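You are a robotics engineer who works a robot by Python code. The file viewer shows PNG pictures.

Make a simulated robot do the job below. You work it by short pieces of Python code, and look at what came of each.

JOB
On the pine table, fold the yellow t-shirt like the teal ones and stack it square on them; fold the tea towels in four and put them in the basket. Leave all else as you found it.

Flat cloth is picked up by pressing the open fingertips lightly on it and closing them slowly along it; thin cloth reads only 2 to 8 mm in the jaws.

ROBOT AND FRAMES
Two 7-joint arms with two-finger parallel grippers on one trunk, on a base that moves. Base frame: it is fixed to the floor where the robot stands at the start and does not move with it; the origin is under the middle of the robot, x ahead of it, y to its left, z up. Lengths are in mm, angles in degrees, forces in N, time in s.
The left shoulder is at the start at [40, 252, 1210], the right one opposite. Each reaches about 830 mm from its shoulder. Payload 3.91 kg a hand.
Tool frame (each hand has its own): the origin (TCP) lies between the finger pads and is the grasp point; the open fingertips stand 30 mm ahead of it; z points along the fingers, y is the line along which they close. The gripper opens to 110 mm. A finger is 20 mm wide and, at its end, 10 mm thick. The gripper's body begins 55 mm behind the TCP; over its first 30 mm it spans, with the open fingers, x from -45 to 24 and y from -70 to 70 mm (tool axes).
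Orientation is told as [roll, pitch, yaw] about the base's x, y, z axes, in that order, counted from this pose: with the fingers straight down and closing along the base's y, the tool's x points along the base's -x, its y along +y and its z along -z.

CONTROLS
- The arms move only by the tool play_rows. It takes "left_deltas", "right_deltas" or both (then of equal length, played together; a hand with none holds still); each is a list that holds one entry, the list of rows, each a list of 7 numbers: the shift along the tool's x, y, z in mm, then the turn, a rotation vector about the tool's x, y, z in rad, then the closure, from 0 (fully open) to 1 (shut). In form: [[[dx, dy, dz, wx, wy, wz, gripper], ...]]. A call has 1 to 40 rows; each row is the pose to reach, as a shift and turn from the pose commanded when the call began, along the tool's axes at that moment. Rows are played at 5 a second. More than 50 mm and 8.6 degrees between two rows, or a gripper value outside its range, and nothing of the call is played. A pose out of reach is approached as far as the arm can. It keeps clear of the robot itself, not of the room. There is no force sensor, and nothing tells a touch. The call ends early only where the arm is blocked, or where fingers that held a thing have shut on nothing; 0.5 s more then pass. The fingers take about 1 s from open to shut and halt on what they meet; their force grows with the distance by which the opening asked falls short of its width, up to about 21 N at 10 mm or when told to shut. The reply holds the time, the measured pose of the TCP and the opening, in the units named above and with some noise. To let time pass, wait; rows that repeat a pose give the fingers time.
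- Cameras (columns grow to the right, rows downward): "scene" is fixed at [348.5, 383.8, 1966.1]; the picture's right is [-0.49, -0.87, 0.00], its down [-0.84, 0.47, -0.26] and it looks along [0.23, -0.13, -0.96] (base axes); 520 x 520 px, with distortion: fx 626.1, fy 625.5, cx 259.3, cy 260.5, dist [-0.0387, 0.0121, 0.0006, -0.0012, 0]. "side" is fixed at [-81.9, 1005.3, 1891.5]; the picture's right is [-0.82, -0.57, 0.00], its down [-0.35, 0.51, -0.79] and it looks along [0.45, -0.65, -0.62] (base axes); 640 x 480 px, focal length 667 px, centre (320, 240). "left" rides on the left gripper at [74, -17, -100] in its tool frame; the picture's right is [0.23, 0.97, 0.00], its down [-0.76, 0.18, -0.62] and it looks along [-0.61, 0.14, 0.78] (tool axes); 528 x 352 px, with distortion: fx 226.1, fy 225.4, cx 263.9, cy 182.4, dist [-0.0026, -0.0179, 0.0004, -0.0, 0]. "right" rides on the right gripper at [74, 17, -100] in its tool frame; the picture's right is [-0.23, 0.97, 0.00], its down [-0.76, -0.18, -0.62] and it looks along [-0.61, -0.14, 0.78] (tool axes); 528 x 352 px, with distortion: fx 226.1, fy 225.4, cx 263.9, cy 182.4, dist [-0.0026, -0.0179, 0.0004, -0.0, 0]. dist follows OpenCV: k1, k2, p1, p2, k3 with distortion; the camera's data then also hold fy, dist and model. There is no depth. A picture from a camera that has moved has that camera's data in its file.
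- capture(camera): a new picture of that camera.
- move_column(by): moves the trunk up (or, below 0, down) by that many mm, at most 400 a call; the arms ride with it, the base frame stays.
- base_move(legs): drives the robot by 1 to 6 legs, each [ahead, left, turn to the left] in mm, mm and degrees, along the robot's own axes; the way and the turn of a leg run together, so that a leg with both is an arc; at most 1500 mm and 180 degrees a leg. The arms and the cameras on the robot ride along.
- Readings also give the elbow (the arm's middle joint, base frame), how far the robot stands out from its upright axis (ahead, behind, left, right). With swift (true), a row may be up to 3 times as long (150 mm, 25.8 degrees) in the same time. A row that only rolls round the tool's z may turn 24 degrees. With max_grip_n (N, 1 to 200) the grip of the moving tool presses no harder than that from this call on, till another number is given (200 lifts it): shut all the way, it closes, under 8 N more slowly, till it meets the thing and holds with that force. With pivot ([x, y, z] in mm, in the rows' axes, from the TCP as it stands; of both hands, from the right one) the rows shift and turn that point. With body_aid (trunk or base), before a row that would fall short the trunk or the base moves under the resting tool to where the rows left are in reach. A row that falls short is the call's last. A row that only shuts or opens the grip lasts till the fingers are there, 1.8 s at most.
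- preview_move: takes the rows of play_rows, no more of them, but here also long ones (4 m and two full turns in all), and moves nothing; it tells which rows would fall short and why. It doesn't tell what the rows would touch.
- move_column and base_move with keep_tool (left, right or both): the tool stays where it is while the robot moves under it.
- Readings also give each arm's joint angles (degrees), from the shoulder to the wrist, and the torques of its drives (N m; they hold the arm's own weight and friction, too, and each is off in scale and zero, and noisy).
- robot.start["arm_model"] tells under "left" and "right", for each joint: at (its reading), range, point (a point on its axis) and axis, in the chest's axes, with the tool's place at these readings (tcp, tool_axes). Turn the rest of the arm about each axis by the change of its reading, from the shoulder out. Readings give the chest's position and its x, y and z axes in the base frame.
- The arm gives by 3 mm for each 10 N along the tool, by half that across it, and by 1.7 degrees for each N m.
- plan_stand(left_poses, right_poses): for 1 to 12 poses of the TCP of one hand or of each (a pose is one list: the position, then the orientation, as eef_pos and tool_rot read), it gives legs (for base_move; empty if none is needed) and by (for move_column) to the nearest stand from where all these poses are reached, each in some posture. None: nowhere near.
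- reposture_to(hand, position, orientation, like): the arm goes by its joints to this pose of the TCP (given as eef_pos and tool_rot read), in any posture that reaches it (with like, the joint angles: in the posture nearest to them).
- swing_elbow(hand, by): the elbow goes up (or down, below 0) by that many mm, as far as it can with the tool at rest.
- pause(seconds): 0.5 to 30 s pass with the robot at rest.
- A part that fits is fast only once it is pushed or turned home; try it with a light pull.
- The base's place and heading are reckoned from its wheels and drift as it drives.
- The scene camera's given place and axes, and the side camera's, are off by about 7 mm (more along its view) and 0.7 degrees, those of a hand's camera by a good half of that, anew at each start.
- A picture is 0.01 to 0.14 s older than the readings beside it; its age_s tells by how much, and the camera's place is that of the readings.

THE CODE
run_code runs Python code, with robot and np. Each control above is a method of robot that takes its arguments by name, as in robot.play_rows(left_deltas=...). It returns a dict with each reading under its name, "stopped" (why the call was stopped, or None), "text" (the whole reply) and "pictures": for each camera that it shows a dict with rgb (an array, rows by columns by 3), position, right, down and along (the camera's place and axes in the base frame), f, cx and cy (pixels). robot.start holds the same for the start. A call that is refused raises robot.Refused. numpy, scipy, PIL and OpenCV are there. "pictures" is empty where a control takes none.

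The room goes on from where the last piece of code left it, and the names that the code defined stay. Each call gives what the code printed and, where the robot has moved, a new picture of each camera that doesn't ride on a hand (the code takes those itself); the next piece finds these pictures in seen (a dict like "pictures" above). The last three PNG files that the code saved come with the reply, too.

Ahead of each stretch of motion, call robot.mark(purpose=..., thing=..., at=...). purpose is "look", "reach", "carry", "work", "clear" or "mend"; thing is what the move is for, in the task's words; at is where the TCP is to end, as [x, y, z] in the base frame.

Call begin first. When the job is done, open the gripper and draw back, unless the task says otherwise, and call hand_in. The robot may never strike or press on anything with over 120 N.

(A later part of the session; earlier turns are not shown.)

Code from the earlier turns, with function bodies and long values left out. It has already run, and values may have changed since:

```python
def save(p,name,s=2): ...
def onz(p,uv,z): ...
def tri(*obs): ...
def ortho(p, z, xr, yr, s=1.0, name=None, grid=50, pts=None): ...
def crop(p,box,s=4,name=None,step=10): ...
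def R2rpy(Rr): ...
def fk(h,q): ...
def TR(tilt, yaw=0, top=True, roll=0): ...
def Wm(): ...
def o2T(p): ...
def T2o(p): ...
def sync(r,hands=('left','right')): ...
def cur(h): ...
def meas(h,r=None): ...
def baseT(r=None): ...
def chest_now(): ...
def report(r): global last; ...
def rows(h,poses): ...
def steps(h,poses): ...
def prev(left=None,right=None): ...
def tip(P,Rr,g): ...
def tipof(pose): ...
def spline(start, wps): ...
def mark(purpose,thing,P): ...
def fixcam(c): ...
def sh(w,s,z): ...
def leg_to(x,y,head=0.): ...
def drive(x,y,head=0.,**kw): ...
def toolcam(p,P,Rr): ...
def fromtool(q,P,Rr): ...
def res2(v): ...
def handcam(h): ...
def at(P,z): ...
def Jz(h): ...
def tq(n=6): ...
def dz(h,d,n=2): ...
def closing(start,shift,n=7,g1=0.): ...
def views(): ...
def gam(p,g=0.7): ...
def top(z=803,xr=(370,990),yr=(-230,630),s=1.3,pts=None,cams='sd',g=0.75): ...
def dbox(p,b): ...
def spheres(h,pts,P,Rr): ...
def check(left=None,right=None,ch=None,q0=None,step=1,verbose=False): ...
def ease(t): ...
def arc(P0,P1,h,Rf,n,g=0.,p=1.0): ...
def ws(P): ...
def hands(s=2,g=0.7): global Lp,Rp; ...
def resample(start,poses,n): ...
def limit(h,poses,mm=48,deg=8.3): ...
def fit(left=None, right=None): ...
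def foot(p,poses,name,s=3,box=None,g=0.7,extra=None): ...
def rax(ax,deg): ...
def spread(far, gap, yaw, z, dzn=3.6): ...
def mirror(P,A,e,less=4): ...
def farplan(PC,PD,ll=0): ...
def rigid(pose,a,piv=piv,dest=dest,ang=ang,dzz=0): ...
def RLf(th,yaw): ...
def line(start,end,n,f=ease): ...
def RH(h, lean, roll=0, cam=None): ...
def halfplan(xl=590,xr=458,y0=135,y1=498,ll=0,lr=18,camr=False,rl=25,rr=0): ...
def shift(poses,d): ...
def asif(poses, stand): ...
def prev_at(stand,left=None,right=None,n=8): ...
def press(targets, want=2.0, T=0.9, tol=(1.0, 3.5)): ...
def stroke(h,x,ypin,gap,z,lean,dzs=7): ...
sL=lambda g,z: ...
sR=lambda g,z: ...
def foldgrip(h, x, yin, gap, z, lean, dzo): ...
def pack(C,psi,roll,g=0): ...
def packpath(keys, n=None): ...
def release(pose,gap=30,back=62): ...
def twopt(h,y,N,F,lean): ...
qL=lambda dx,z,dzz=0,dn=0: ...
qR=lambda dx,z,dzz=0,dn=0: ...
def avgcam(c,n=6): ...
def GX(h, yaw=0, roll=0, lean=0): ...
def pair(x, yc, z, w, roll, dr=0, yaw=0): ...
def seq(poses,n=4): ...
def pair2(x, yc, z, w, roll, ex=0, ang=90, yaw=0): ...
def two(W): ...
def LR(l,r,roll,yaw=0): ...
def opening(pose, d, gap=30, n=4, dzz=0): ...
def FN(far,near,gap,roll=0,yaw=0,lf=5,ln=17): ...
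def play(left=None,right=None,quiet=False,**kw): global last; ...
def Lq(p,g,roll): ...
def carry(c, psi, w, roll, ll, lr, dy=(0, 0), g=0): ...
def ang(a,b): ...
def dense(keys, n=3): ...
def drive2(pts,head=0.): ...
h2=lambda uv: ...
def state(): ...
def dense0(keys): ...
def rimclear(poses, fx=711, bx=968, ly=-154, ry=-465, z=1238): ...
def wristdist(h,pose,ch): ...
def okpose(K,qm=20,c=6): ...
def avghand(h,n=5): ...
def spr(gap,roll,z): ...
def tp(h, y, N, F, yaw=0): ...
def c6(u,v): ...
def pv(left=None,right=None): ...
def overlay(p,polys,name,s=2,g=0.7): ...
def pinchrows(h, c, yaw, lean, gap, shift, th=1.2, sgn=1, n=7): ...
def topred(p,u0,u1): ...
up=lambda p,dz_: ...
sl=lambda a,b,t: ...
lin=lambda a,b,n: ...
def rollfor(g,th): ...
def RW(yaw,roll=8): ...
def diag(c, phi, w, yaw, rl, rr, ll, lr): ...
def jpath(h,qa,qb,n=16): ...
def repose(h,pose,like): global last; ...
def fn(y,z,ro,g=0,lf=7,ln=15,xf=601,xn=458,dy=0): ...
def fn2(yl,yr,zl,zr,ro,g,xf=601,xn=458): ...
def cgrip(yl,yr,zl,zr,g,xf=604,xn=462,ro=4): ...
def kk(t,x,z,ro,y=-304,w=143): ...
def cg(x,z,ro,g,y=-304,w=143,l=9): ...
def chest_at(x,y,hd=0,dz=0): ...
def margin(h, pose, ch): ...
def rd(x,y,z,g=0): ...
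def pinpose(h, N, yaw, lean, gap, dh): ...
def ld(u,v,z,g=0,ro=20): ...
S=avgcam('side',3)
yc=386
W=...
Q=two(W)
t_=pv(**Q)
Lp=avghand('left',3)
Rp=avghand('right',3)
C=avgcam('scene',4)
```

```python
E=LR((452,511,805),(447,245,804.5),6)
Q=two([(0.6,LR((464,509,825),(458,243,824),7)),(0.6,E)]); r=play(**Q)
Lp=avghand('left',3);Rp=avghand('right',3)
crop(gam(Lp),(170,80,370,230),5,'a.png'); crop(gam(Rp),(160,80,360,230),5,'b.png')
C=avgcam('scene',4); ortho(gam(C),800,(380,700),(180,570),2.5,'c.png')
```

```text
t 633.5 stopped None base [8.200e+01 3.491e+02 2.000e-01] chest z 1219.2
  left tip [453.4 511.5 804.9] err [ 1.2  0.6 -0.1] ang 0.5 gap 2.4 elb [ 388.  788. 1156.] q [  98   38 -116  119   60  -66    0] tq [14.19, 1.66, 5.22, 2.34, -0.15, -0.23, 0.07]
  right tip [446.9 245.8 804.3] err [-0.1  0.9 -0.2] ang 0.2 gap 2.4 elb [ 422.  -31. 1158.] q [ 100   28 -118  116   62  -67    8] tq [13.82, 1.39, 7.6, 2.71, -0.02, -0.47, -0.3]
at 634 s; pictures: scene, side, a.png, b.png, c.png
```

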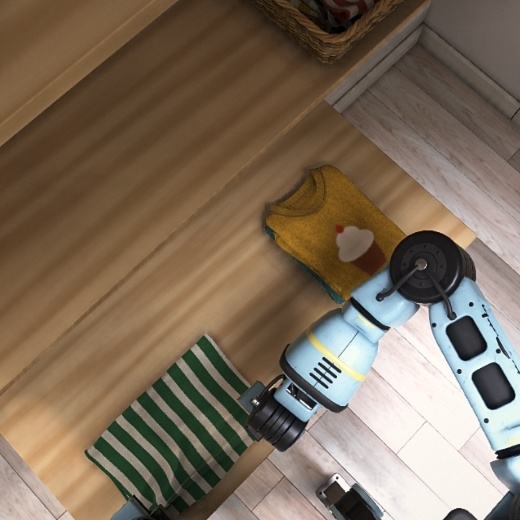

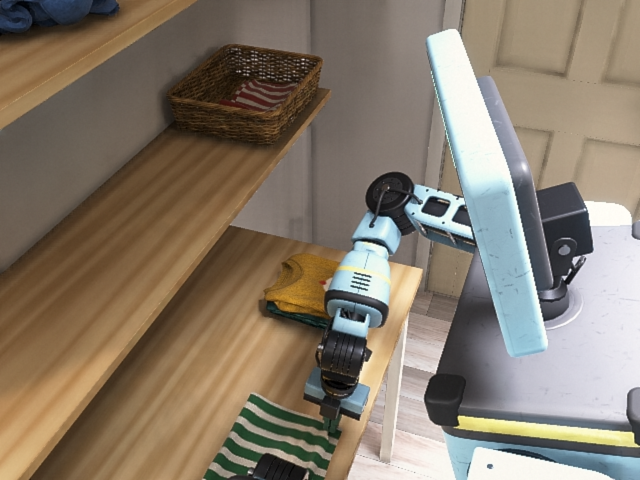

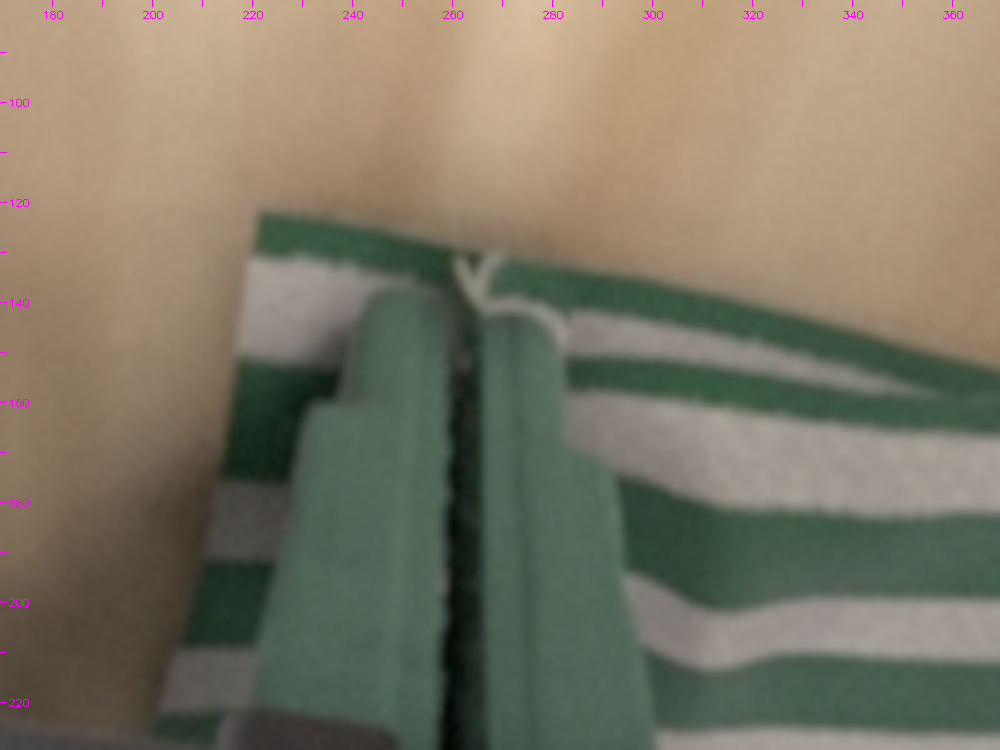

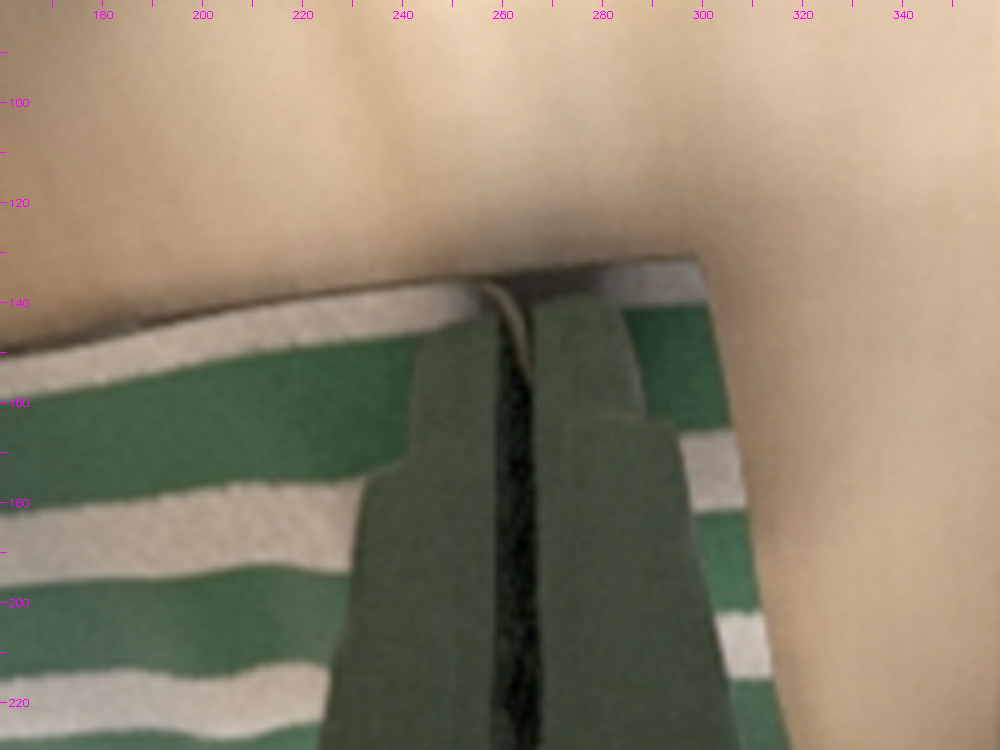

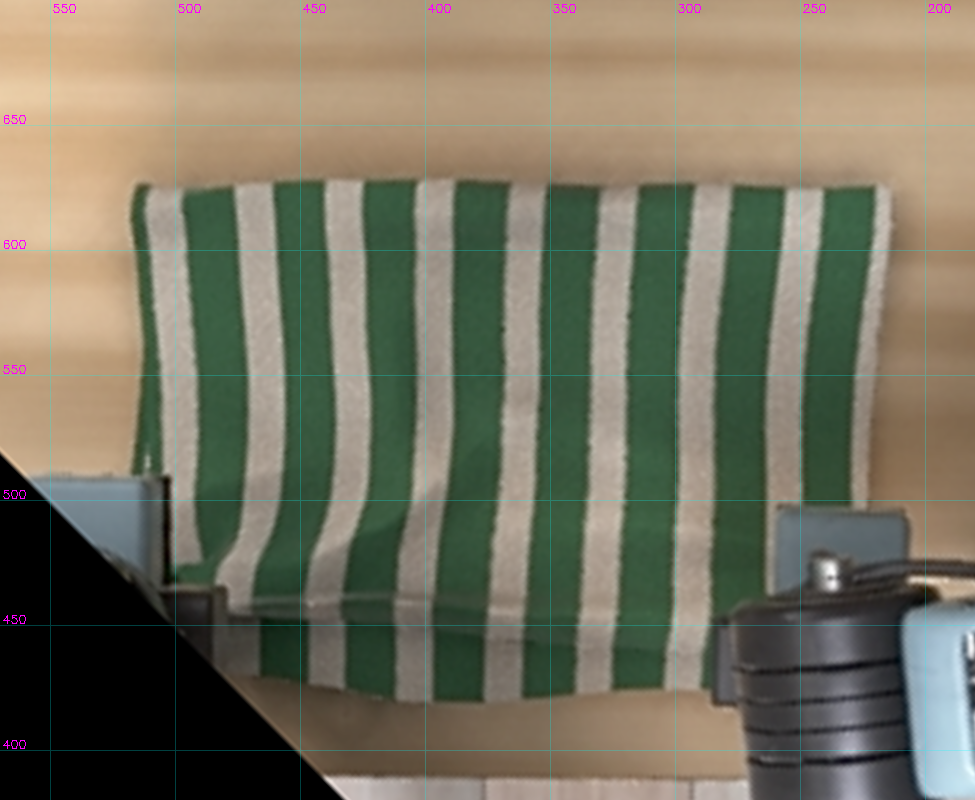

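```python
E=LR((444,513,805.5),(446,246,804.5),6)
Q=two([(0.6,E)]); oL=opening(E[0],(-1,0,0),28,4); oR=opening(E[1],(-1,0,0),28,4)
L=Q['left']+oL+line(oL[-1],up(oL[-1],48),4); R_=Q['right']+oR+line(oR[-1],up(oR[-1],48),4)
mark('clear','green tea towel',R_[-1][0]); r=play(left=L,right=R_)
Lp=avghand('left',3);Rp=avghand('right',3)
ortho(gam(Lp),802,(400,560),(440,570),5,'a.png',grid=10); ortho(gam(Rp),802,(400,560),(180,310),5,'b.png',grid=10)
C=avgcam('scene',4); ortho(gam(C),802,(380,700),(180,570),2.5,'c.png')
```

```text
t 636.1 stopped None base [8.200e+01 3.491e+02 2.000e-01] chest z 1220.0
  left tip [431.9 513.6 853.2] err [ 0.8  0.6 -0.3] ang 0.3 gap 28.2 elb [ 383.  799. 1183.] q [ 103   40 -115  128   64  -71    3] tq [13.78, -0.2, 5.93, 1.97, -0.1, -0.08, 0.15]
  right tip [432.8 246.4 852.4] err [-0.2  0.4 -0.1] ang 0.2 gap 27.5 elb [ 422.  -39. 1187.] q [ 105   30 -115  124   66  -71   10] tq [13.63, 0.68, 8.37, 2.6, -0.04, -0.26, -0.26]
at 636 s; pictures: scene, side, a.png, b.png, c.png
```

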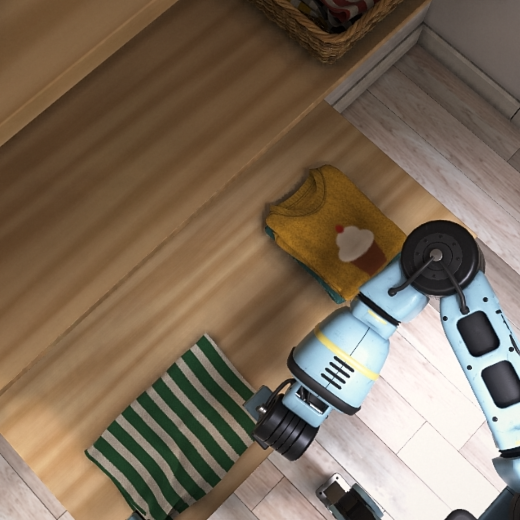

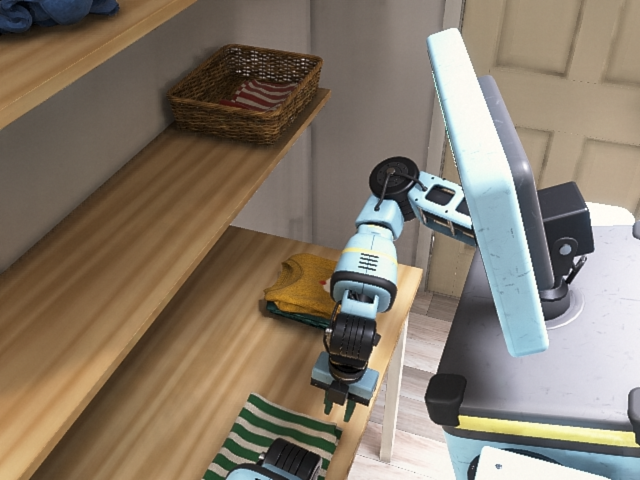

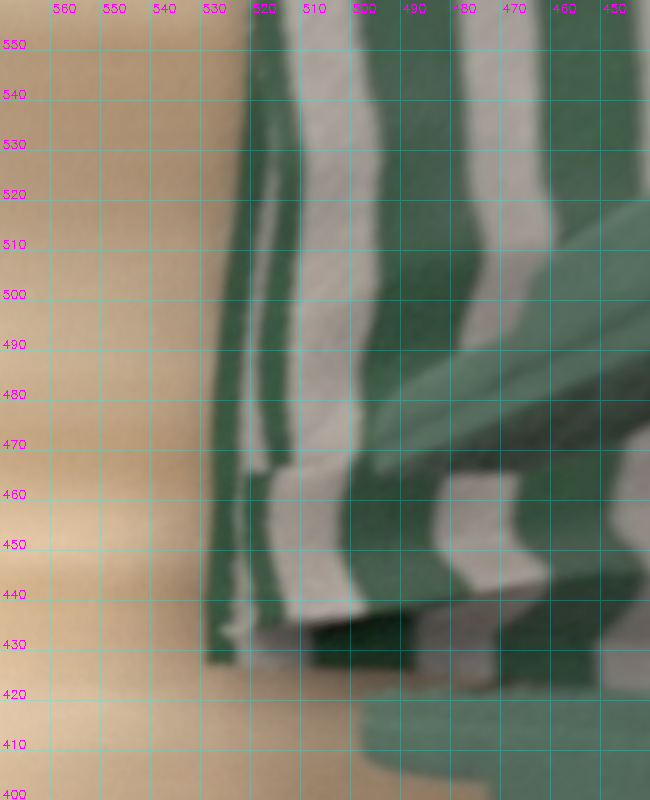

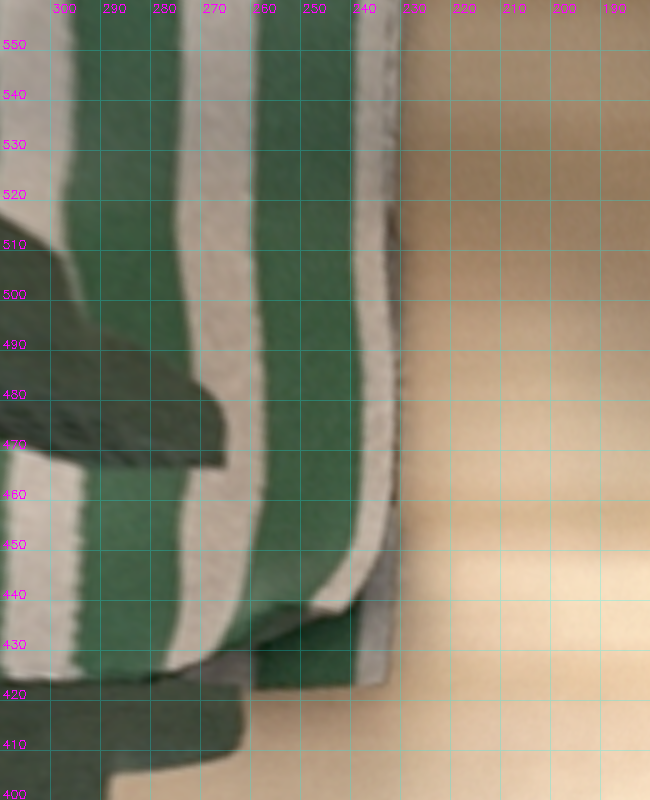

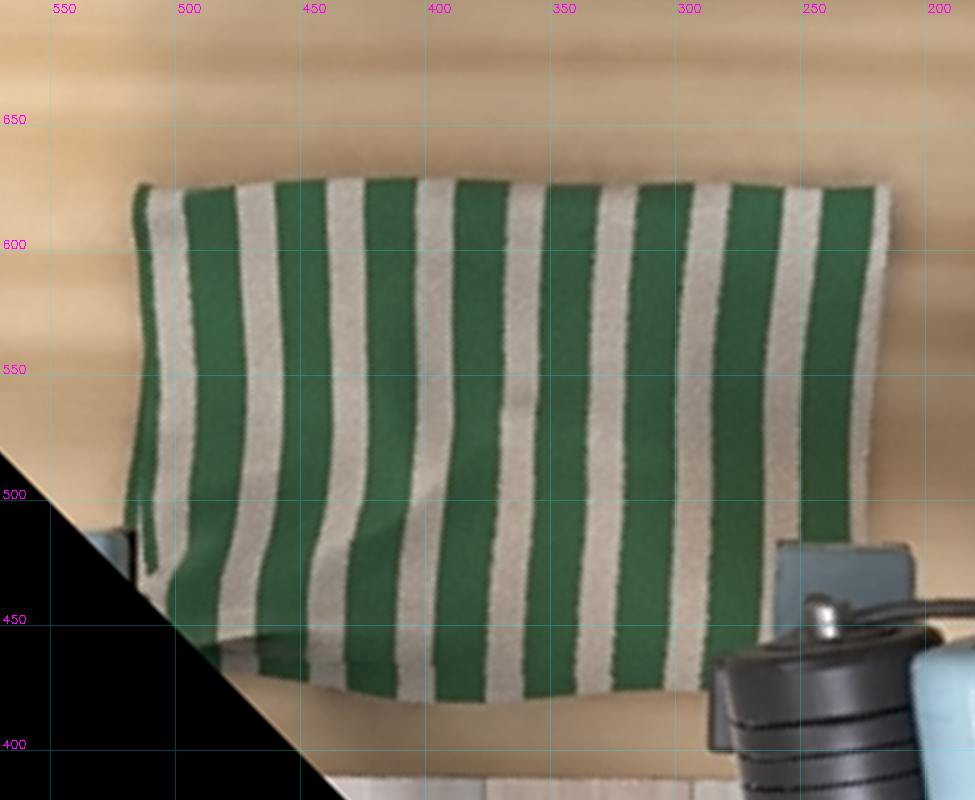

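```python
Lp=avghand('left',6); crop(gam(Lp,0.6),(220,70,350,200),8,'a.png'); Rp=avghand('right',6); crop(gam(Rp,0.6),(190,70,320,200),8,'b.png')
S=avgcam('side',6); crop(gam(S),(200,380,350,480),7,'c.png')
```

```text
at 636 s; pictures: a.png, b.png, c.png
```

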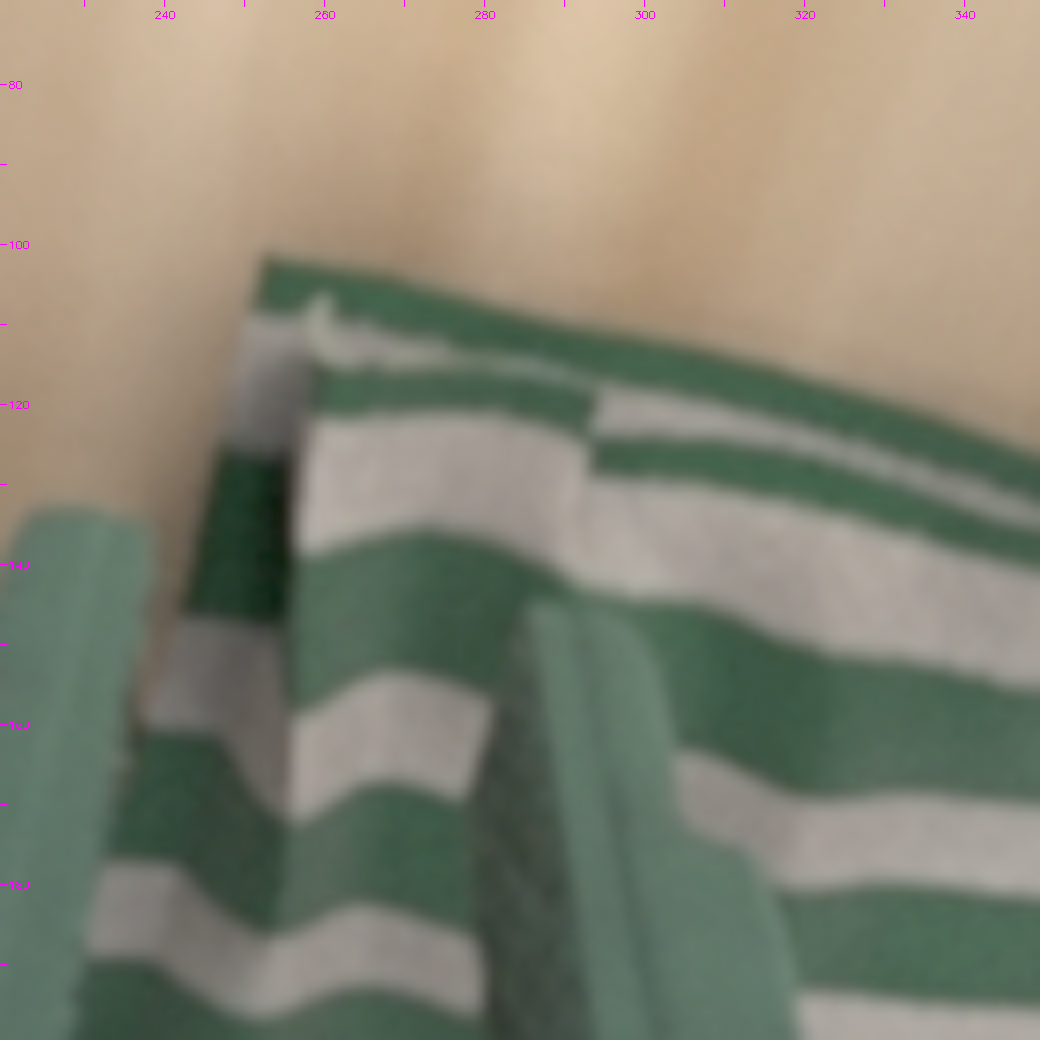

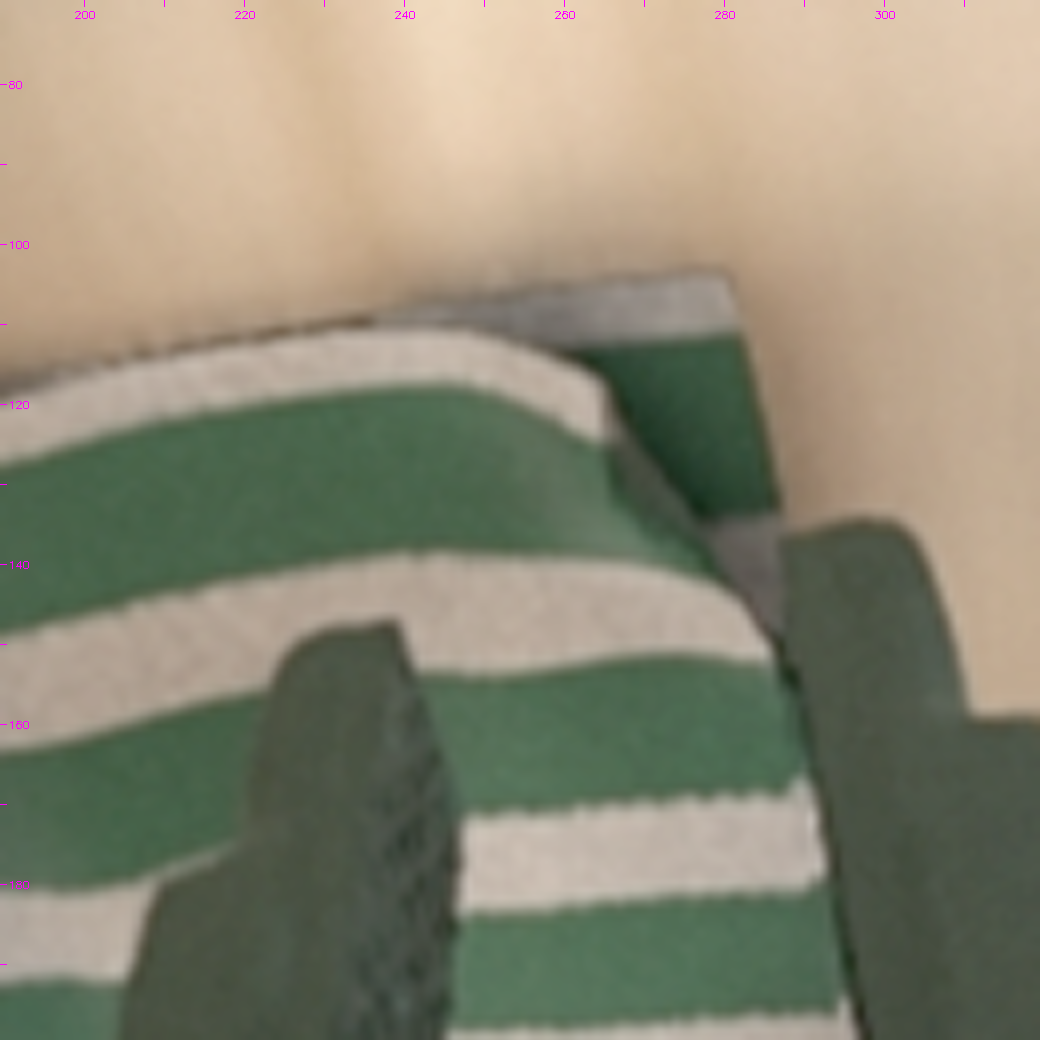

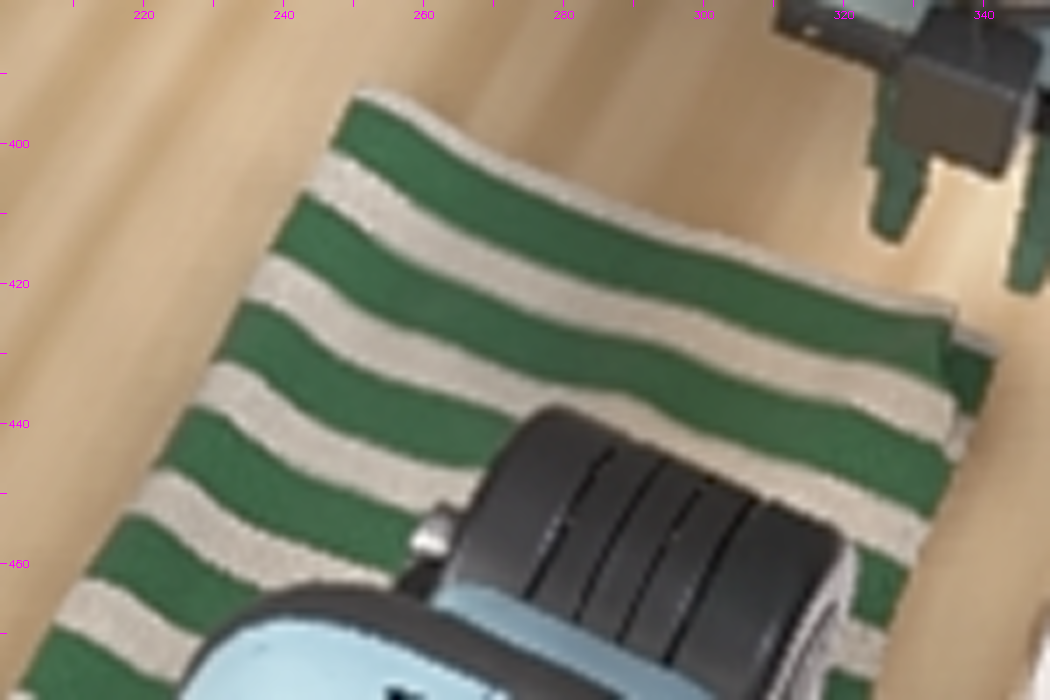

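```python
PL=pinchrows('left',(598,521+4-19.5,798.0),-92,-4,39,17.5,th=2.5,n=8)
PR=pinchrows('right',(459,529+4-21.5,798.0),-92,10,43,19.5,th=2.3,n=8)
W=[(1.2,(tip((555,520,880),GX('left',-45,5,0),36),tip((440,345,885),GX('right',-40,5,6),36))),(1.4,(up(PL[0],42),up(PR[0],42)))]
Q=two(W); o=check(**Q); t_=pv(Q['left']+line(Q['left'][-1],PL[0],3),Q['right']+line(Q['right'][-1],PR[0],3)); print(t_,len(Q['left']))
if 'every row' in t_:
    mark('reach','green tea towel, left edge',PR[0][0]); r=play(**Q)
Lp=avghand('left',3);Rp=avghand('right',3)
ortho(gam(Lp),802,(550,680),(450,580),5,'a.png',grid=10); ortho(gam(Rp),802,(400,530),(450,580),5,'b.png',grid=10); crop(gam(Rp,0.6),(190,40,340,190),7,'c.png')
```

```text
left ikerr 0.0 {'shelf': (81, 'wrist', 15), 'upper': (403, 'fore', 8), 'wall': (283, 'cam', 15), 'table': (114, 'body', 15), 'basket': (617, 'body', 12)} qmin [ 104.   29. -115.   89.   65.  -70. -121.] qmax [ 109.   41. -112.  127.   86.  -61.   -0.]
right ikerr 0.0 {'shelf': (191, 'fore', 8), 'upper': (404, 'fore', 4), 'wall': (474, 'fore', 8), 'table': (115, 'body', 15), 'basket': (239, 'fore', 1)} qmin [  90.  -16. -115.   75.   65.  -84.   12.] qmax [ 105.   29. -100.  123.   70.  -71.   97.]
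arm-arm (20, 'fore', 'wrist', 15)
every row is in reach 16
t 639.9 stopped None base [8.200e+01 3.491e+02 2.000e-01] chest z 1219.7
  left tip [599.3 506.3 839.4] err [ 1.4  0.9 -0.6] ang 0.2 gap 37.4 elb [ 418.  743. 1188.] q [ 105   29 -114   88   87  -61 -122] tq [18.13, -0.08, 6.69, 0.33, -0.15, 0.17, 0.14]
  right tip [459.  512.  839.7] err [-0.   0.7 -0.3] ang 0.4 gap 43.9 elb [ 413.  221. 1114.] q [  90  -16 -100   75   65  -85   97] tq [13.51, -3.21, 8.58, 2.94, -0.23, -0.14, -0.28]
at 640 s; pictures: scene, side, a.png, b.png, c.png
```

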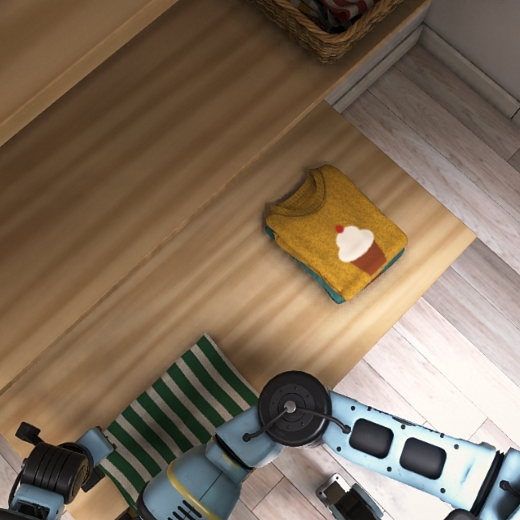

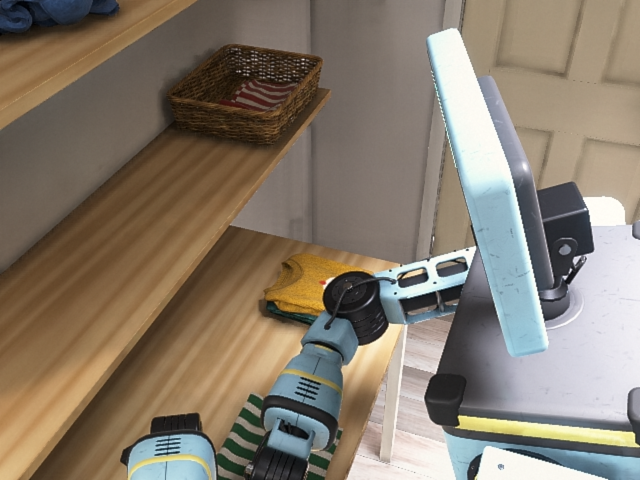

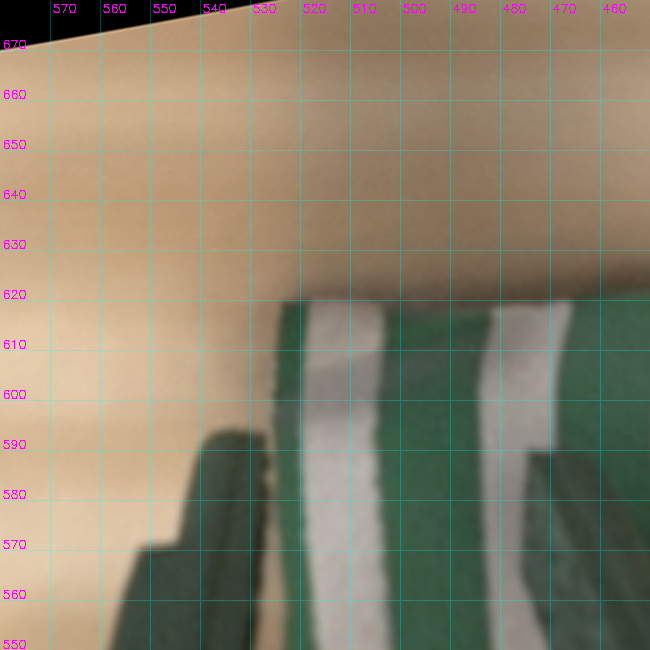

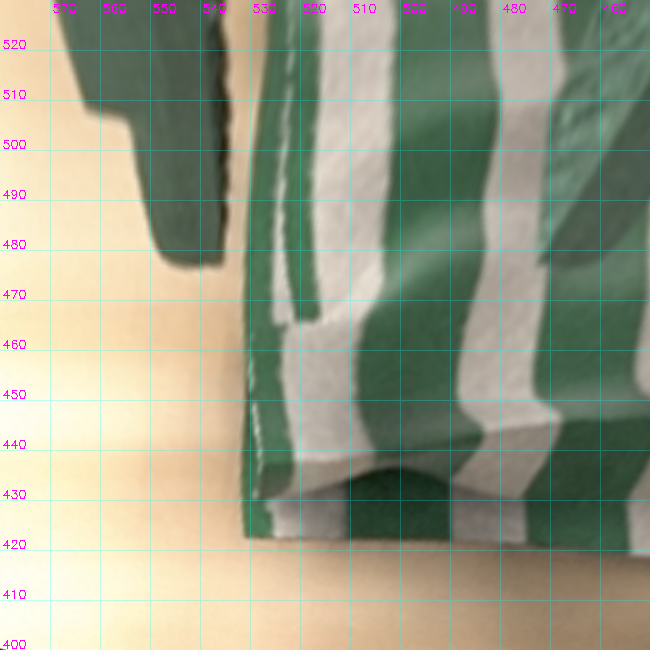

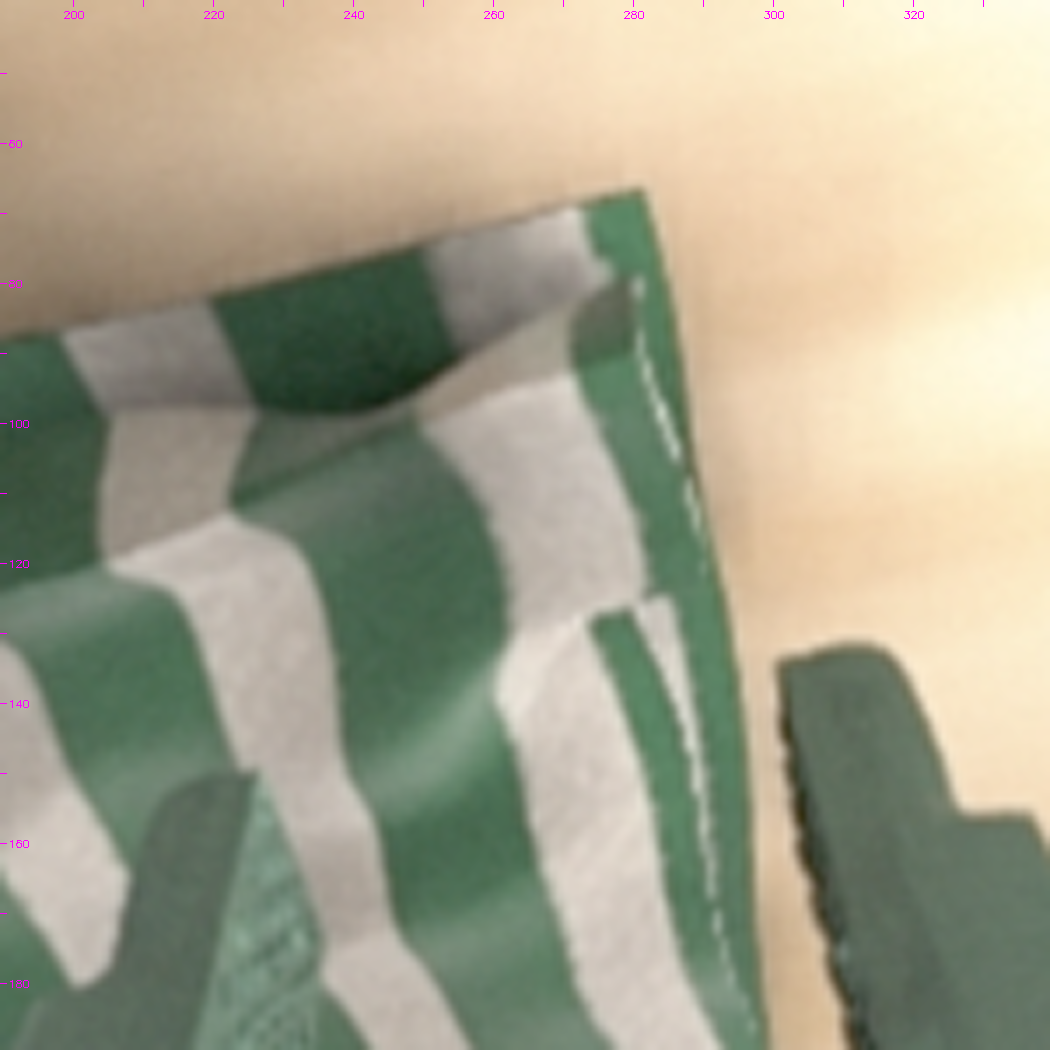

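```python
PL=pinchrows('left',(592,510,798.0),-89,-4,39,17.5,th=2.5,n=8)
PR=pinchrows('right',(453,513,797.8),-90,10,43,19.5,th=2.3,n=8)
Q=two([(0.4,(up(PL[0],16),up(PR[0],16))),(0.6,(PL[0],PR[0]))]); print(pv(**Q)); r=play(**Q)
Lp=avghand('left',3);Rp=avghand('right',3)
crop(gam(Lp),(170,80,370,230),5,'a.png'); crop(gam(Rp),(160,80,360,230),5,'b.png')
```

```text
every row is in reach
t 641.4 stopped None base [8.20e+01 3.49e+02 2.00e-01] chest z 1219.7
  left tip [593.1 510.7 800.7] err [1.1 0.5 2.7] ang 0.3 gap 37.4 elb [ 418.  738. 1170.] q [ 102   28 -116   86   84  -57 -118] tq [15.39, -0.66, 4.81, 0.09, 0.04, 0.29, 0.06]
  right tip [453.5 513.7 800.9] err [0.3 0.8 3.1] ang 0.4 gap 43.9 elb [ 404.  226. 1096.] q [  86  -17 -104   72   63  -80   96] tq [10.18, -4.49, 6.62, 2.21, 0.25, 0.2, -0.37]
at 641 s; pictures: scene, side, a.png, b.png
```

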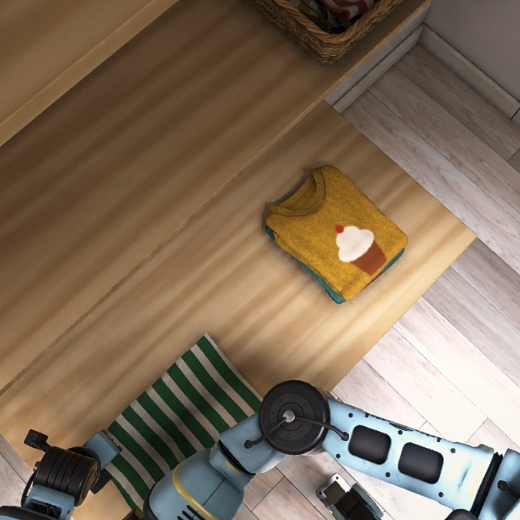

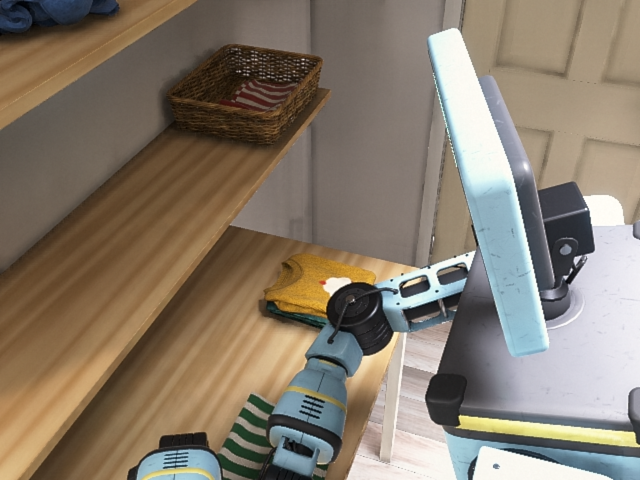

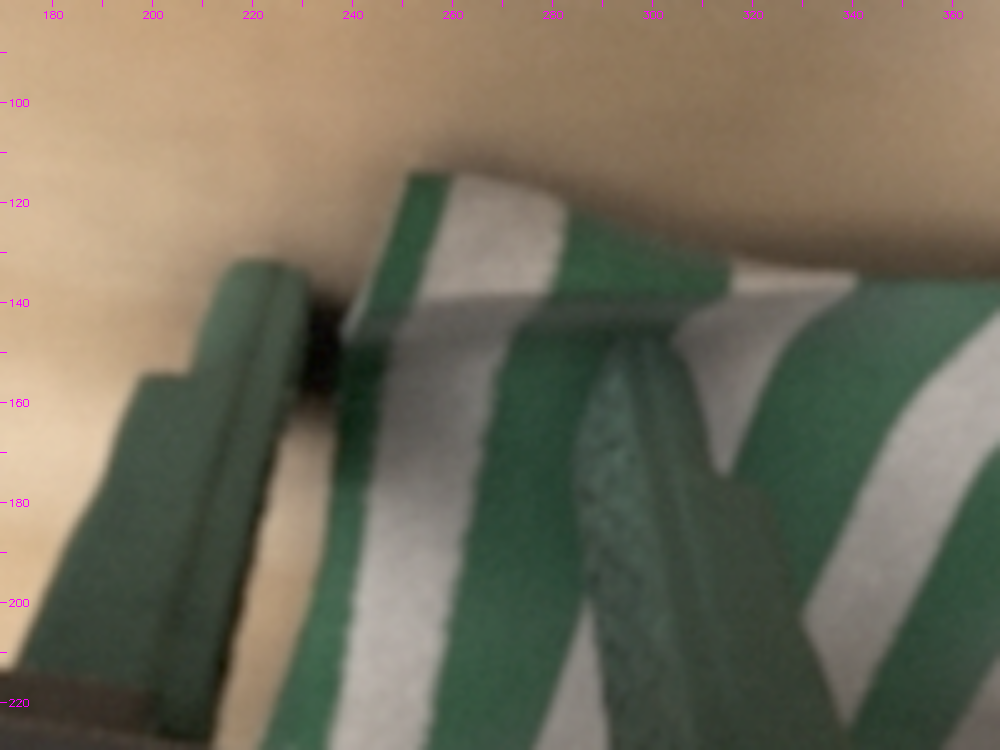

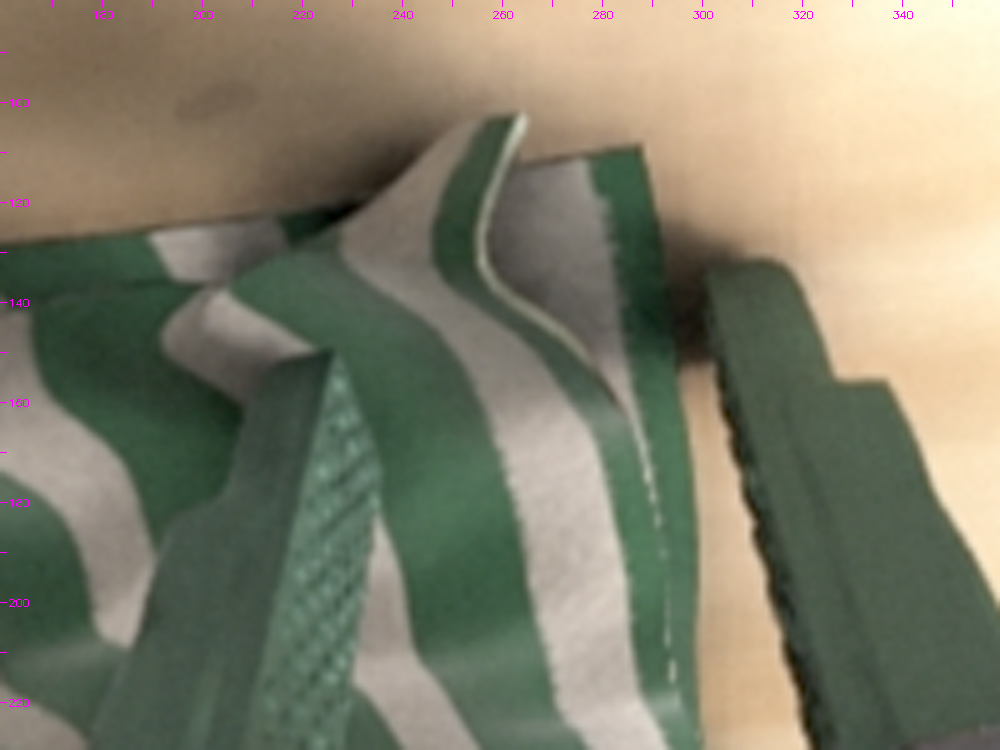

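```python
r=play(left=PL[1:]+[PL[-1]],right=PR[1:]+[PR[-1]])
if r['left_finger_gap']>2 and r['right_finger_gap']>3.3:
    mark('work','green tea towel: second fold',tip((453,260,809),PR[-1][1],0)[0])
    a,b=cur('left'),cur('right')
    Q=two([(0.8,(tip(tipof(a)+[0,-5,33],a[1],0),tip(tipof(b)+[0,-4,33],b[1],0)))]); r=play(**Q)
Lp=avghand('left',3);Rp=avghand('right',3)
crop(gam(Lp),(170,60,370,230),5,'a.png'); crop(gam(Rp),(160,60,360,230),5,'b.png')
C=avgcam('scene',4); ortho(gam(C),802,(380,700),(180,570),2.5,'c.png')
```

```text
t 643.6 stopped None base [8.200e+01 3.491e+02 2.000e-01] chest z 1219.5
  left tip [593.6 493.3 801.1] err [1.3 0.7 3.1] ang 0.1 gap 4.4 elb [ 416.  740. 1163.] q [ 100   28 -114   86   85  -54 -119] tq [15.67, 0.35, 5.07, 0.3, -0.24, 0.39, 0.15]
  right tip [452.8 496.  801.1] err [-0.2  2.2  3.4] ang 0.5 gap 9.5 elb [ 407.  222. 1097.] q [  87  -16 -105   73   64  -84   95] tq [10.96, -2.18, 5.62, 1.98, 0.32, -0.95, -0.35]
t 645.1 stopped None base [8.200e+01 3.491e+02 2.000e-01] chest z 1219.3
  left tip [593.8 488.1 831.4] err [1.5 0.6 0.4] ang 0.2 gap 4.1 elb [ 416.  744. 1178.] q [ 103   29 -112   89   86  -58 -117] tq [17.53, 0.16, 6.8, 0.14, -0.05, 0.19, 0.09]
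  right tip [453.6 489.8 830.9] err [0.6 0.3 0.1] ang 0.2 gap 9.2 elb [ 415.  214. 1111.] q [  90  -15 -102   77   65  -87   96] tq [13.07, -4.21, 8.61, 2.4, -0.15, -0.29, -0.31]
at 645 s; pictures: scene, side, a.png, b.png, c.png
```

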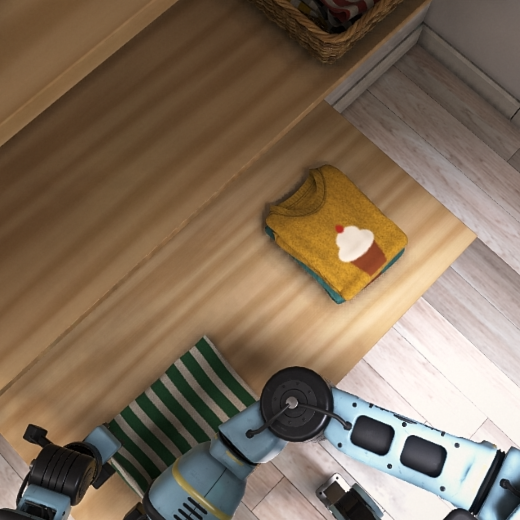

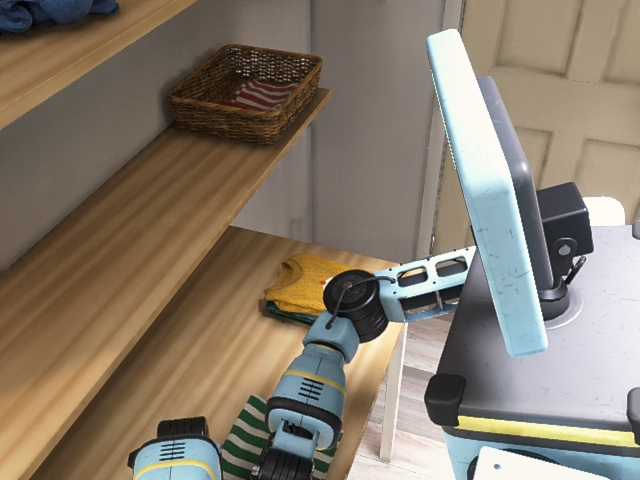

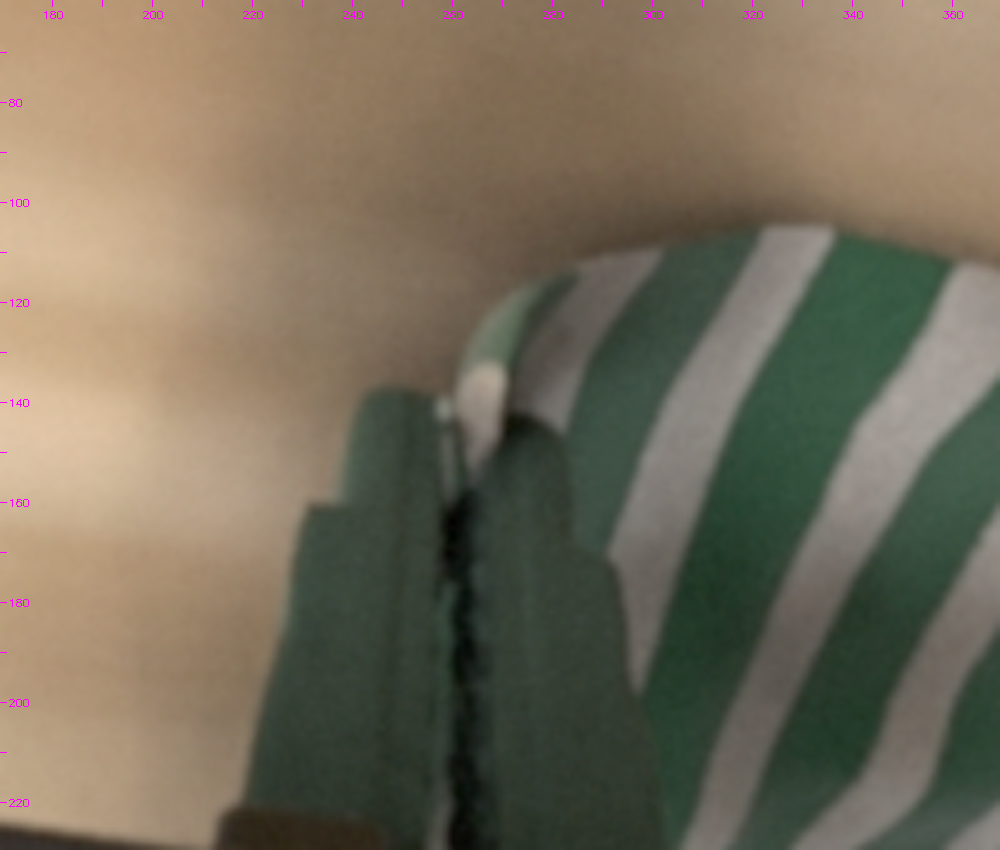

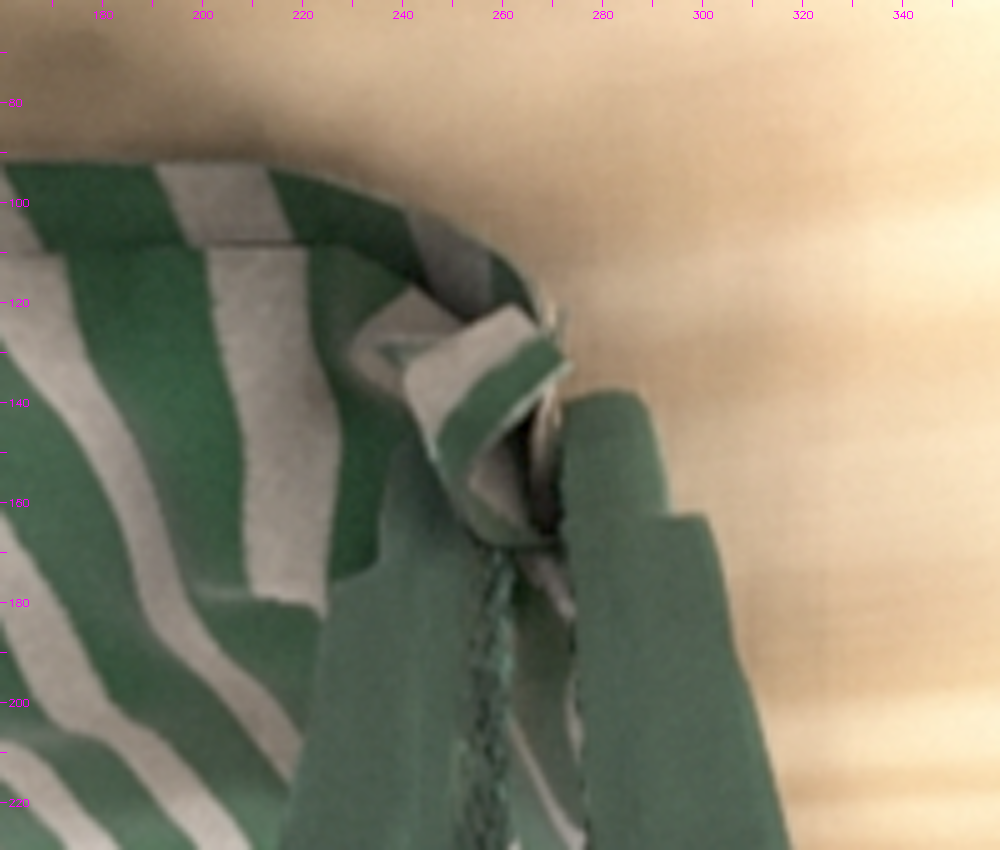

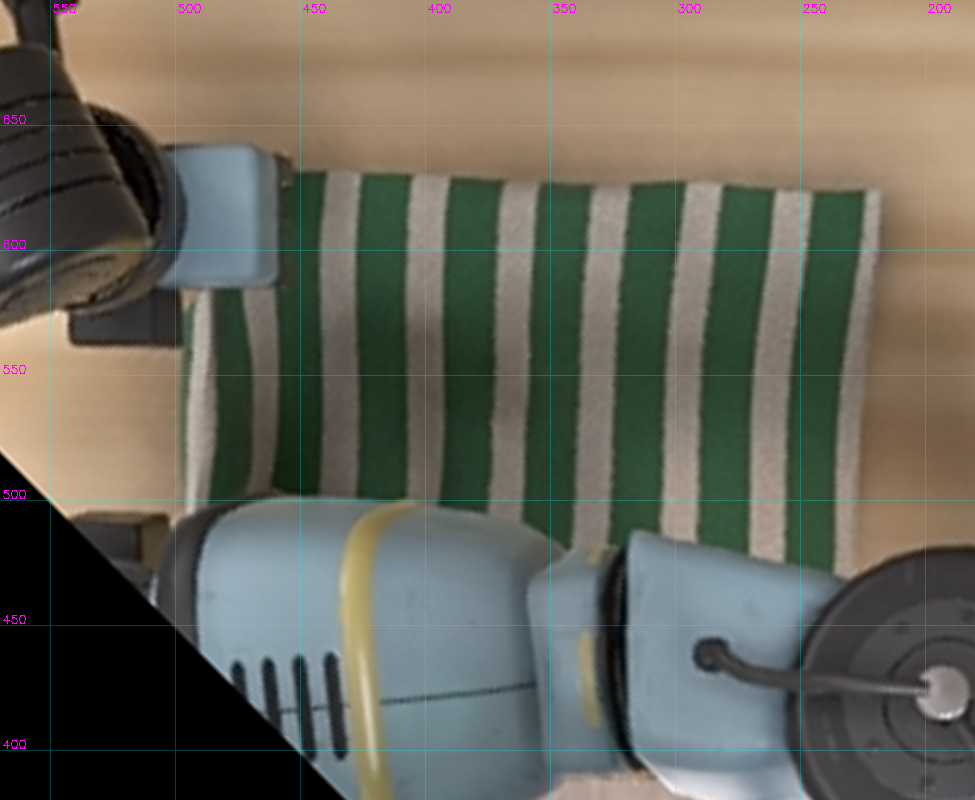

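```python
def fn(y,z,ro,g=0,lf=7,ln=15,xf=593,xn=453,dy=0): return FN((xf,y+dy,z),(xn,y,z),g,ro,0,lf,ln)
W=[(0.8,fn(453,887,4,lf=5,ln=12,dy=-3)),(0.8,fn(386,914,0,lf=6,ln=14,dy=-5)),(0.8,fn(318,884,-3,dy=-7)),(0.8,fn(282,838,-4,dy=-8))]
Q=two(W); o=check(**Q); t_=pv(**Q); print(t_,len(Q['left']))
if 'every row' in t_: r=play(**Q)
Lp=avghand('left',3);Rp=avghand('right',3)
ortho(gam(Lp),804,(520,680),(200,400),4,'a.png',grid=10); ortho(gam(Rp),804,(390,550),(200,400),4,'b.png',grid=10); save(gam(Rp),'r.png')
```

```text
left ikerr 0.0 {'shelf': (54, 'cam', 7), 'upper': (362, 'fore', 7), 'wall': (290, 'cam', 0), 'table': (108, 'body', 0), 'basket': (383, 'wrist', 15)} qmin [ 101.  -11. -112.   58.   86.  -72. -117.] qmax [ 111.   29. -109.   91.   89.  -58. -106.]
right ikerr 0.0 {'shelf': (192, 'fore', 6), 'upper': (422, 'fore', 7), 'wall': (475, 'fore', 6), 'table': (109, 'body', 0), 'basket': (249, 'fore', 12)} qmin [  90.  -14. -104.   79.   50.  -91.   97.] qmax [ 97.  29. -96. 122.  66. -78. 105.]
arm-arm (24, 'fore', 'wrist', 0)
every row is in reach 16
t 648.7 stopped None base [8.200e+01 3.491e+02 2.000e-01] chest z 1219.8
  left tip [594.3 274.3 837. ] err [ 1.2  0.4 -1. ] ang 0.3 gap 3.7 elb [ 434.  515. 1166.] q [ 101  -11 -113   58   88  -69 -109] tq [18.47, -0.68, 5.28, -0.68, -0.34, 0.11, 0.14]
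  right tip [453.5 282.1 837.9] err [ 0.4  0.1 -0.1] ang 0.2 gap 8.8 elb [ 412.  -33. 1122.] q [  91   28 -105  122   50  -78  102] tq [12.76, 0.3, 8.38, 3.68, -0.1, -0.08, -0.3]
at 649 s; pictures: scene, side, a.png, b.png, r.png
```

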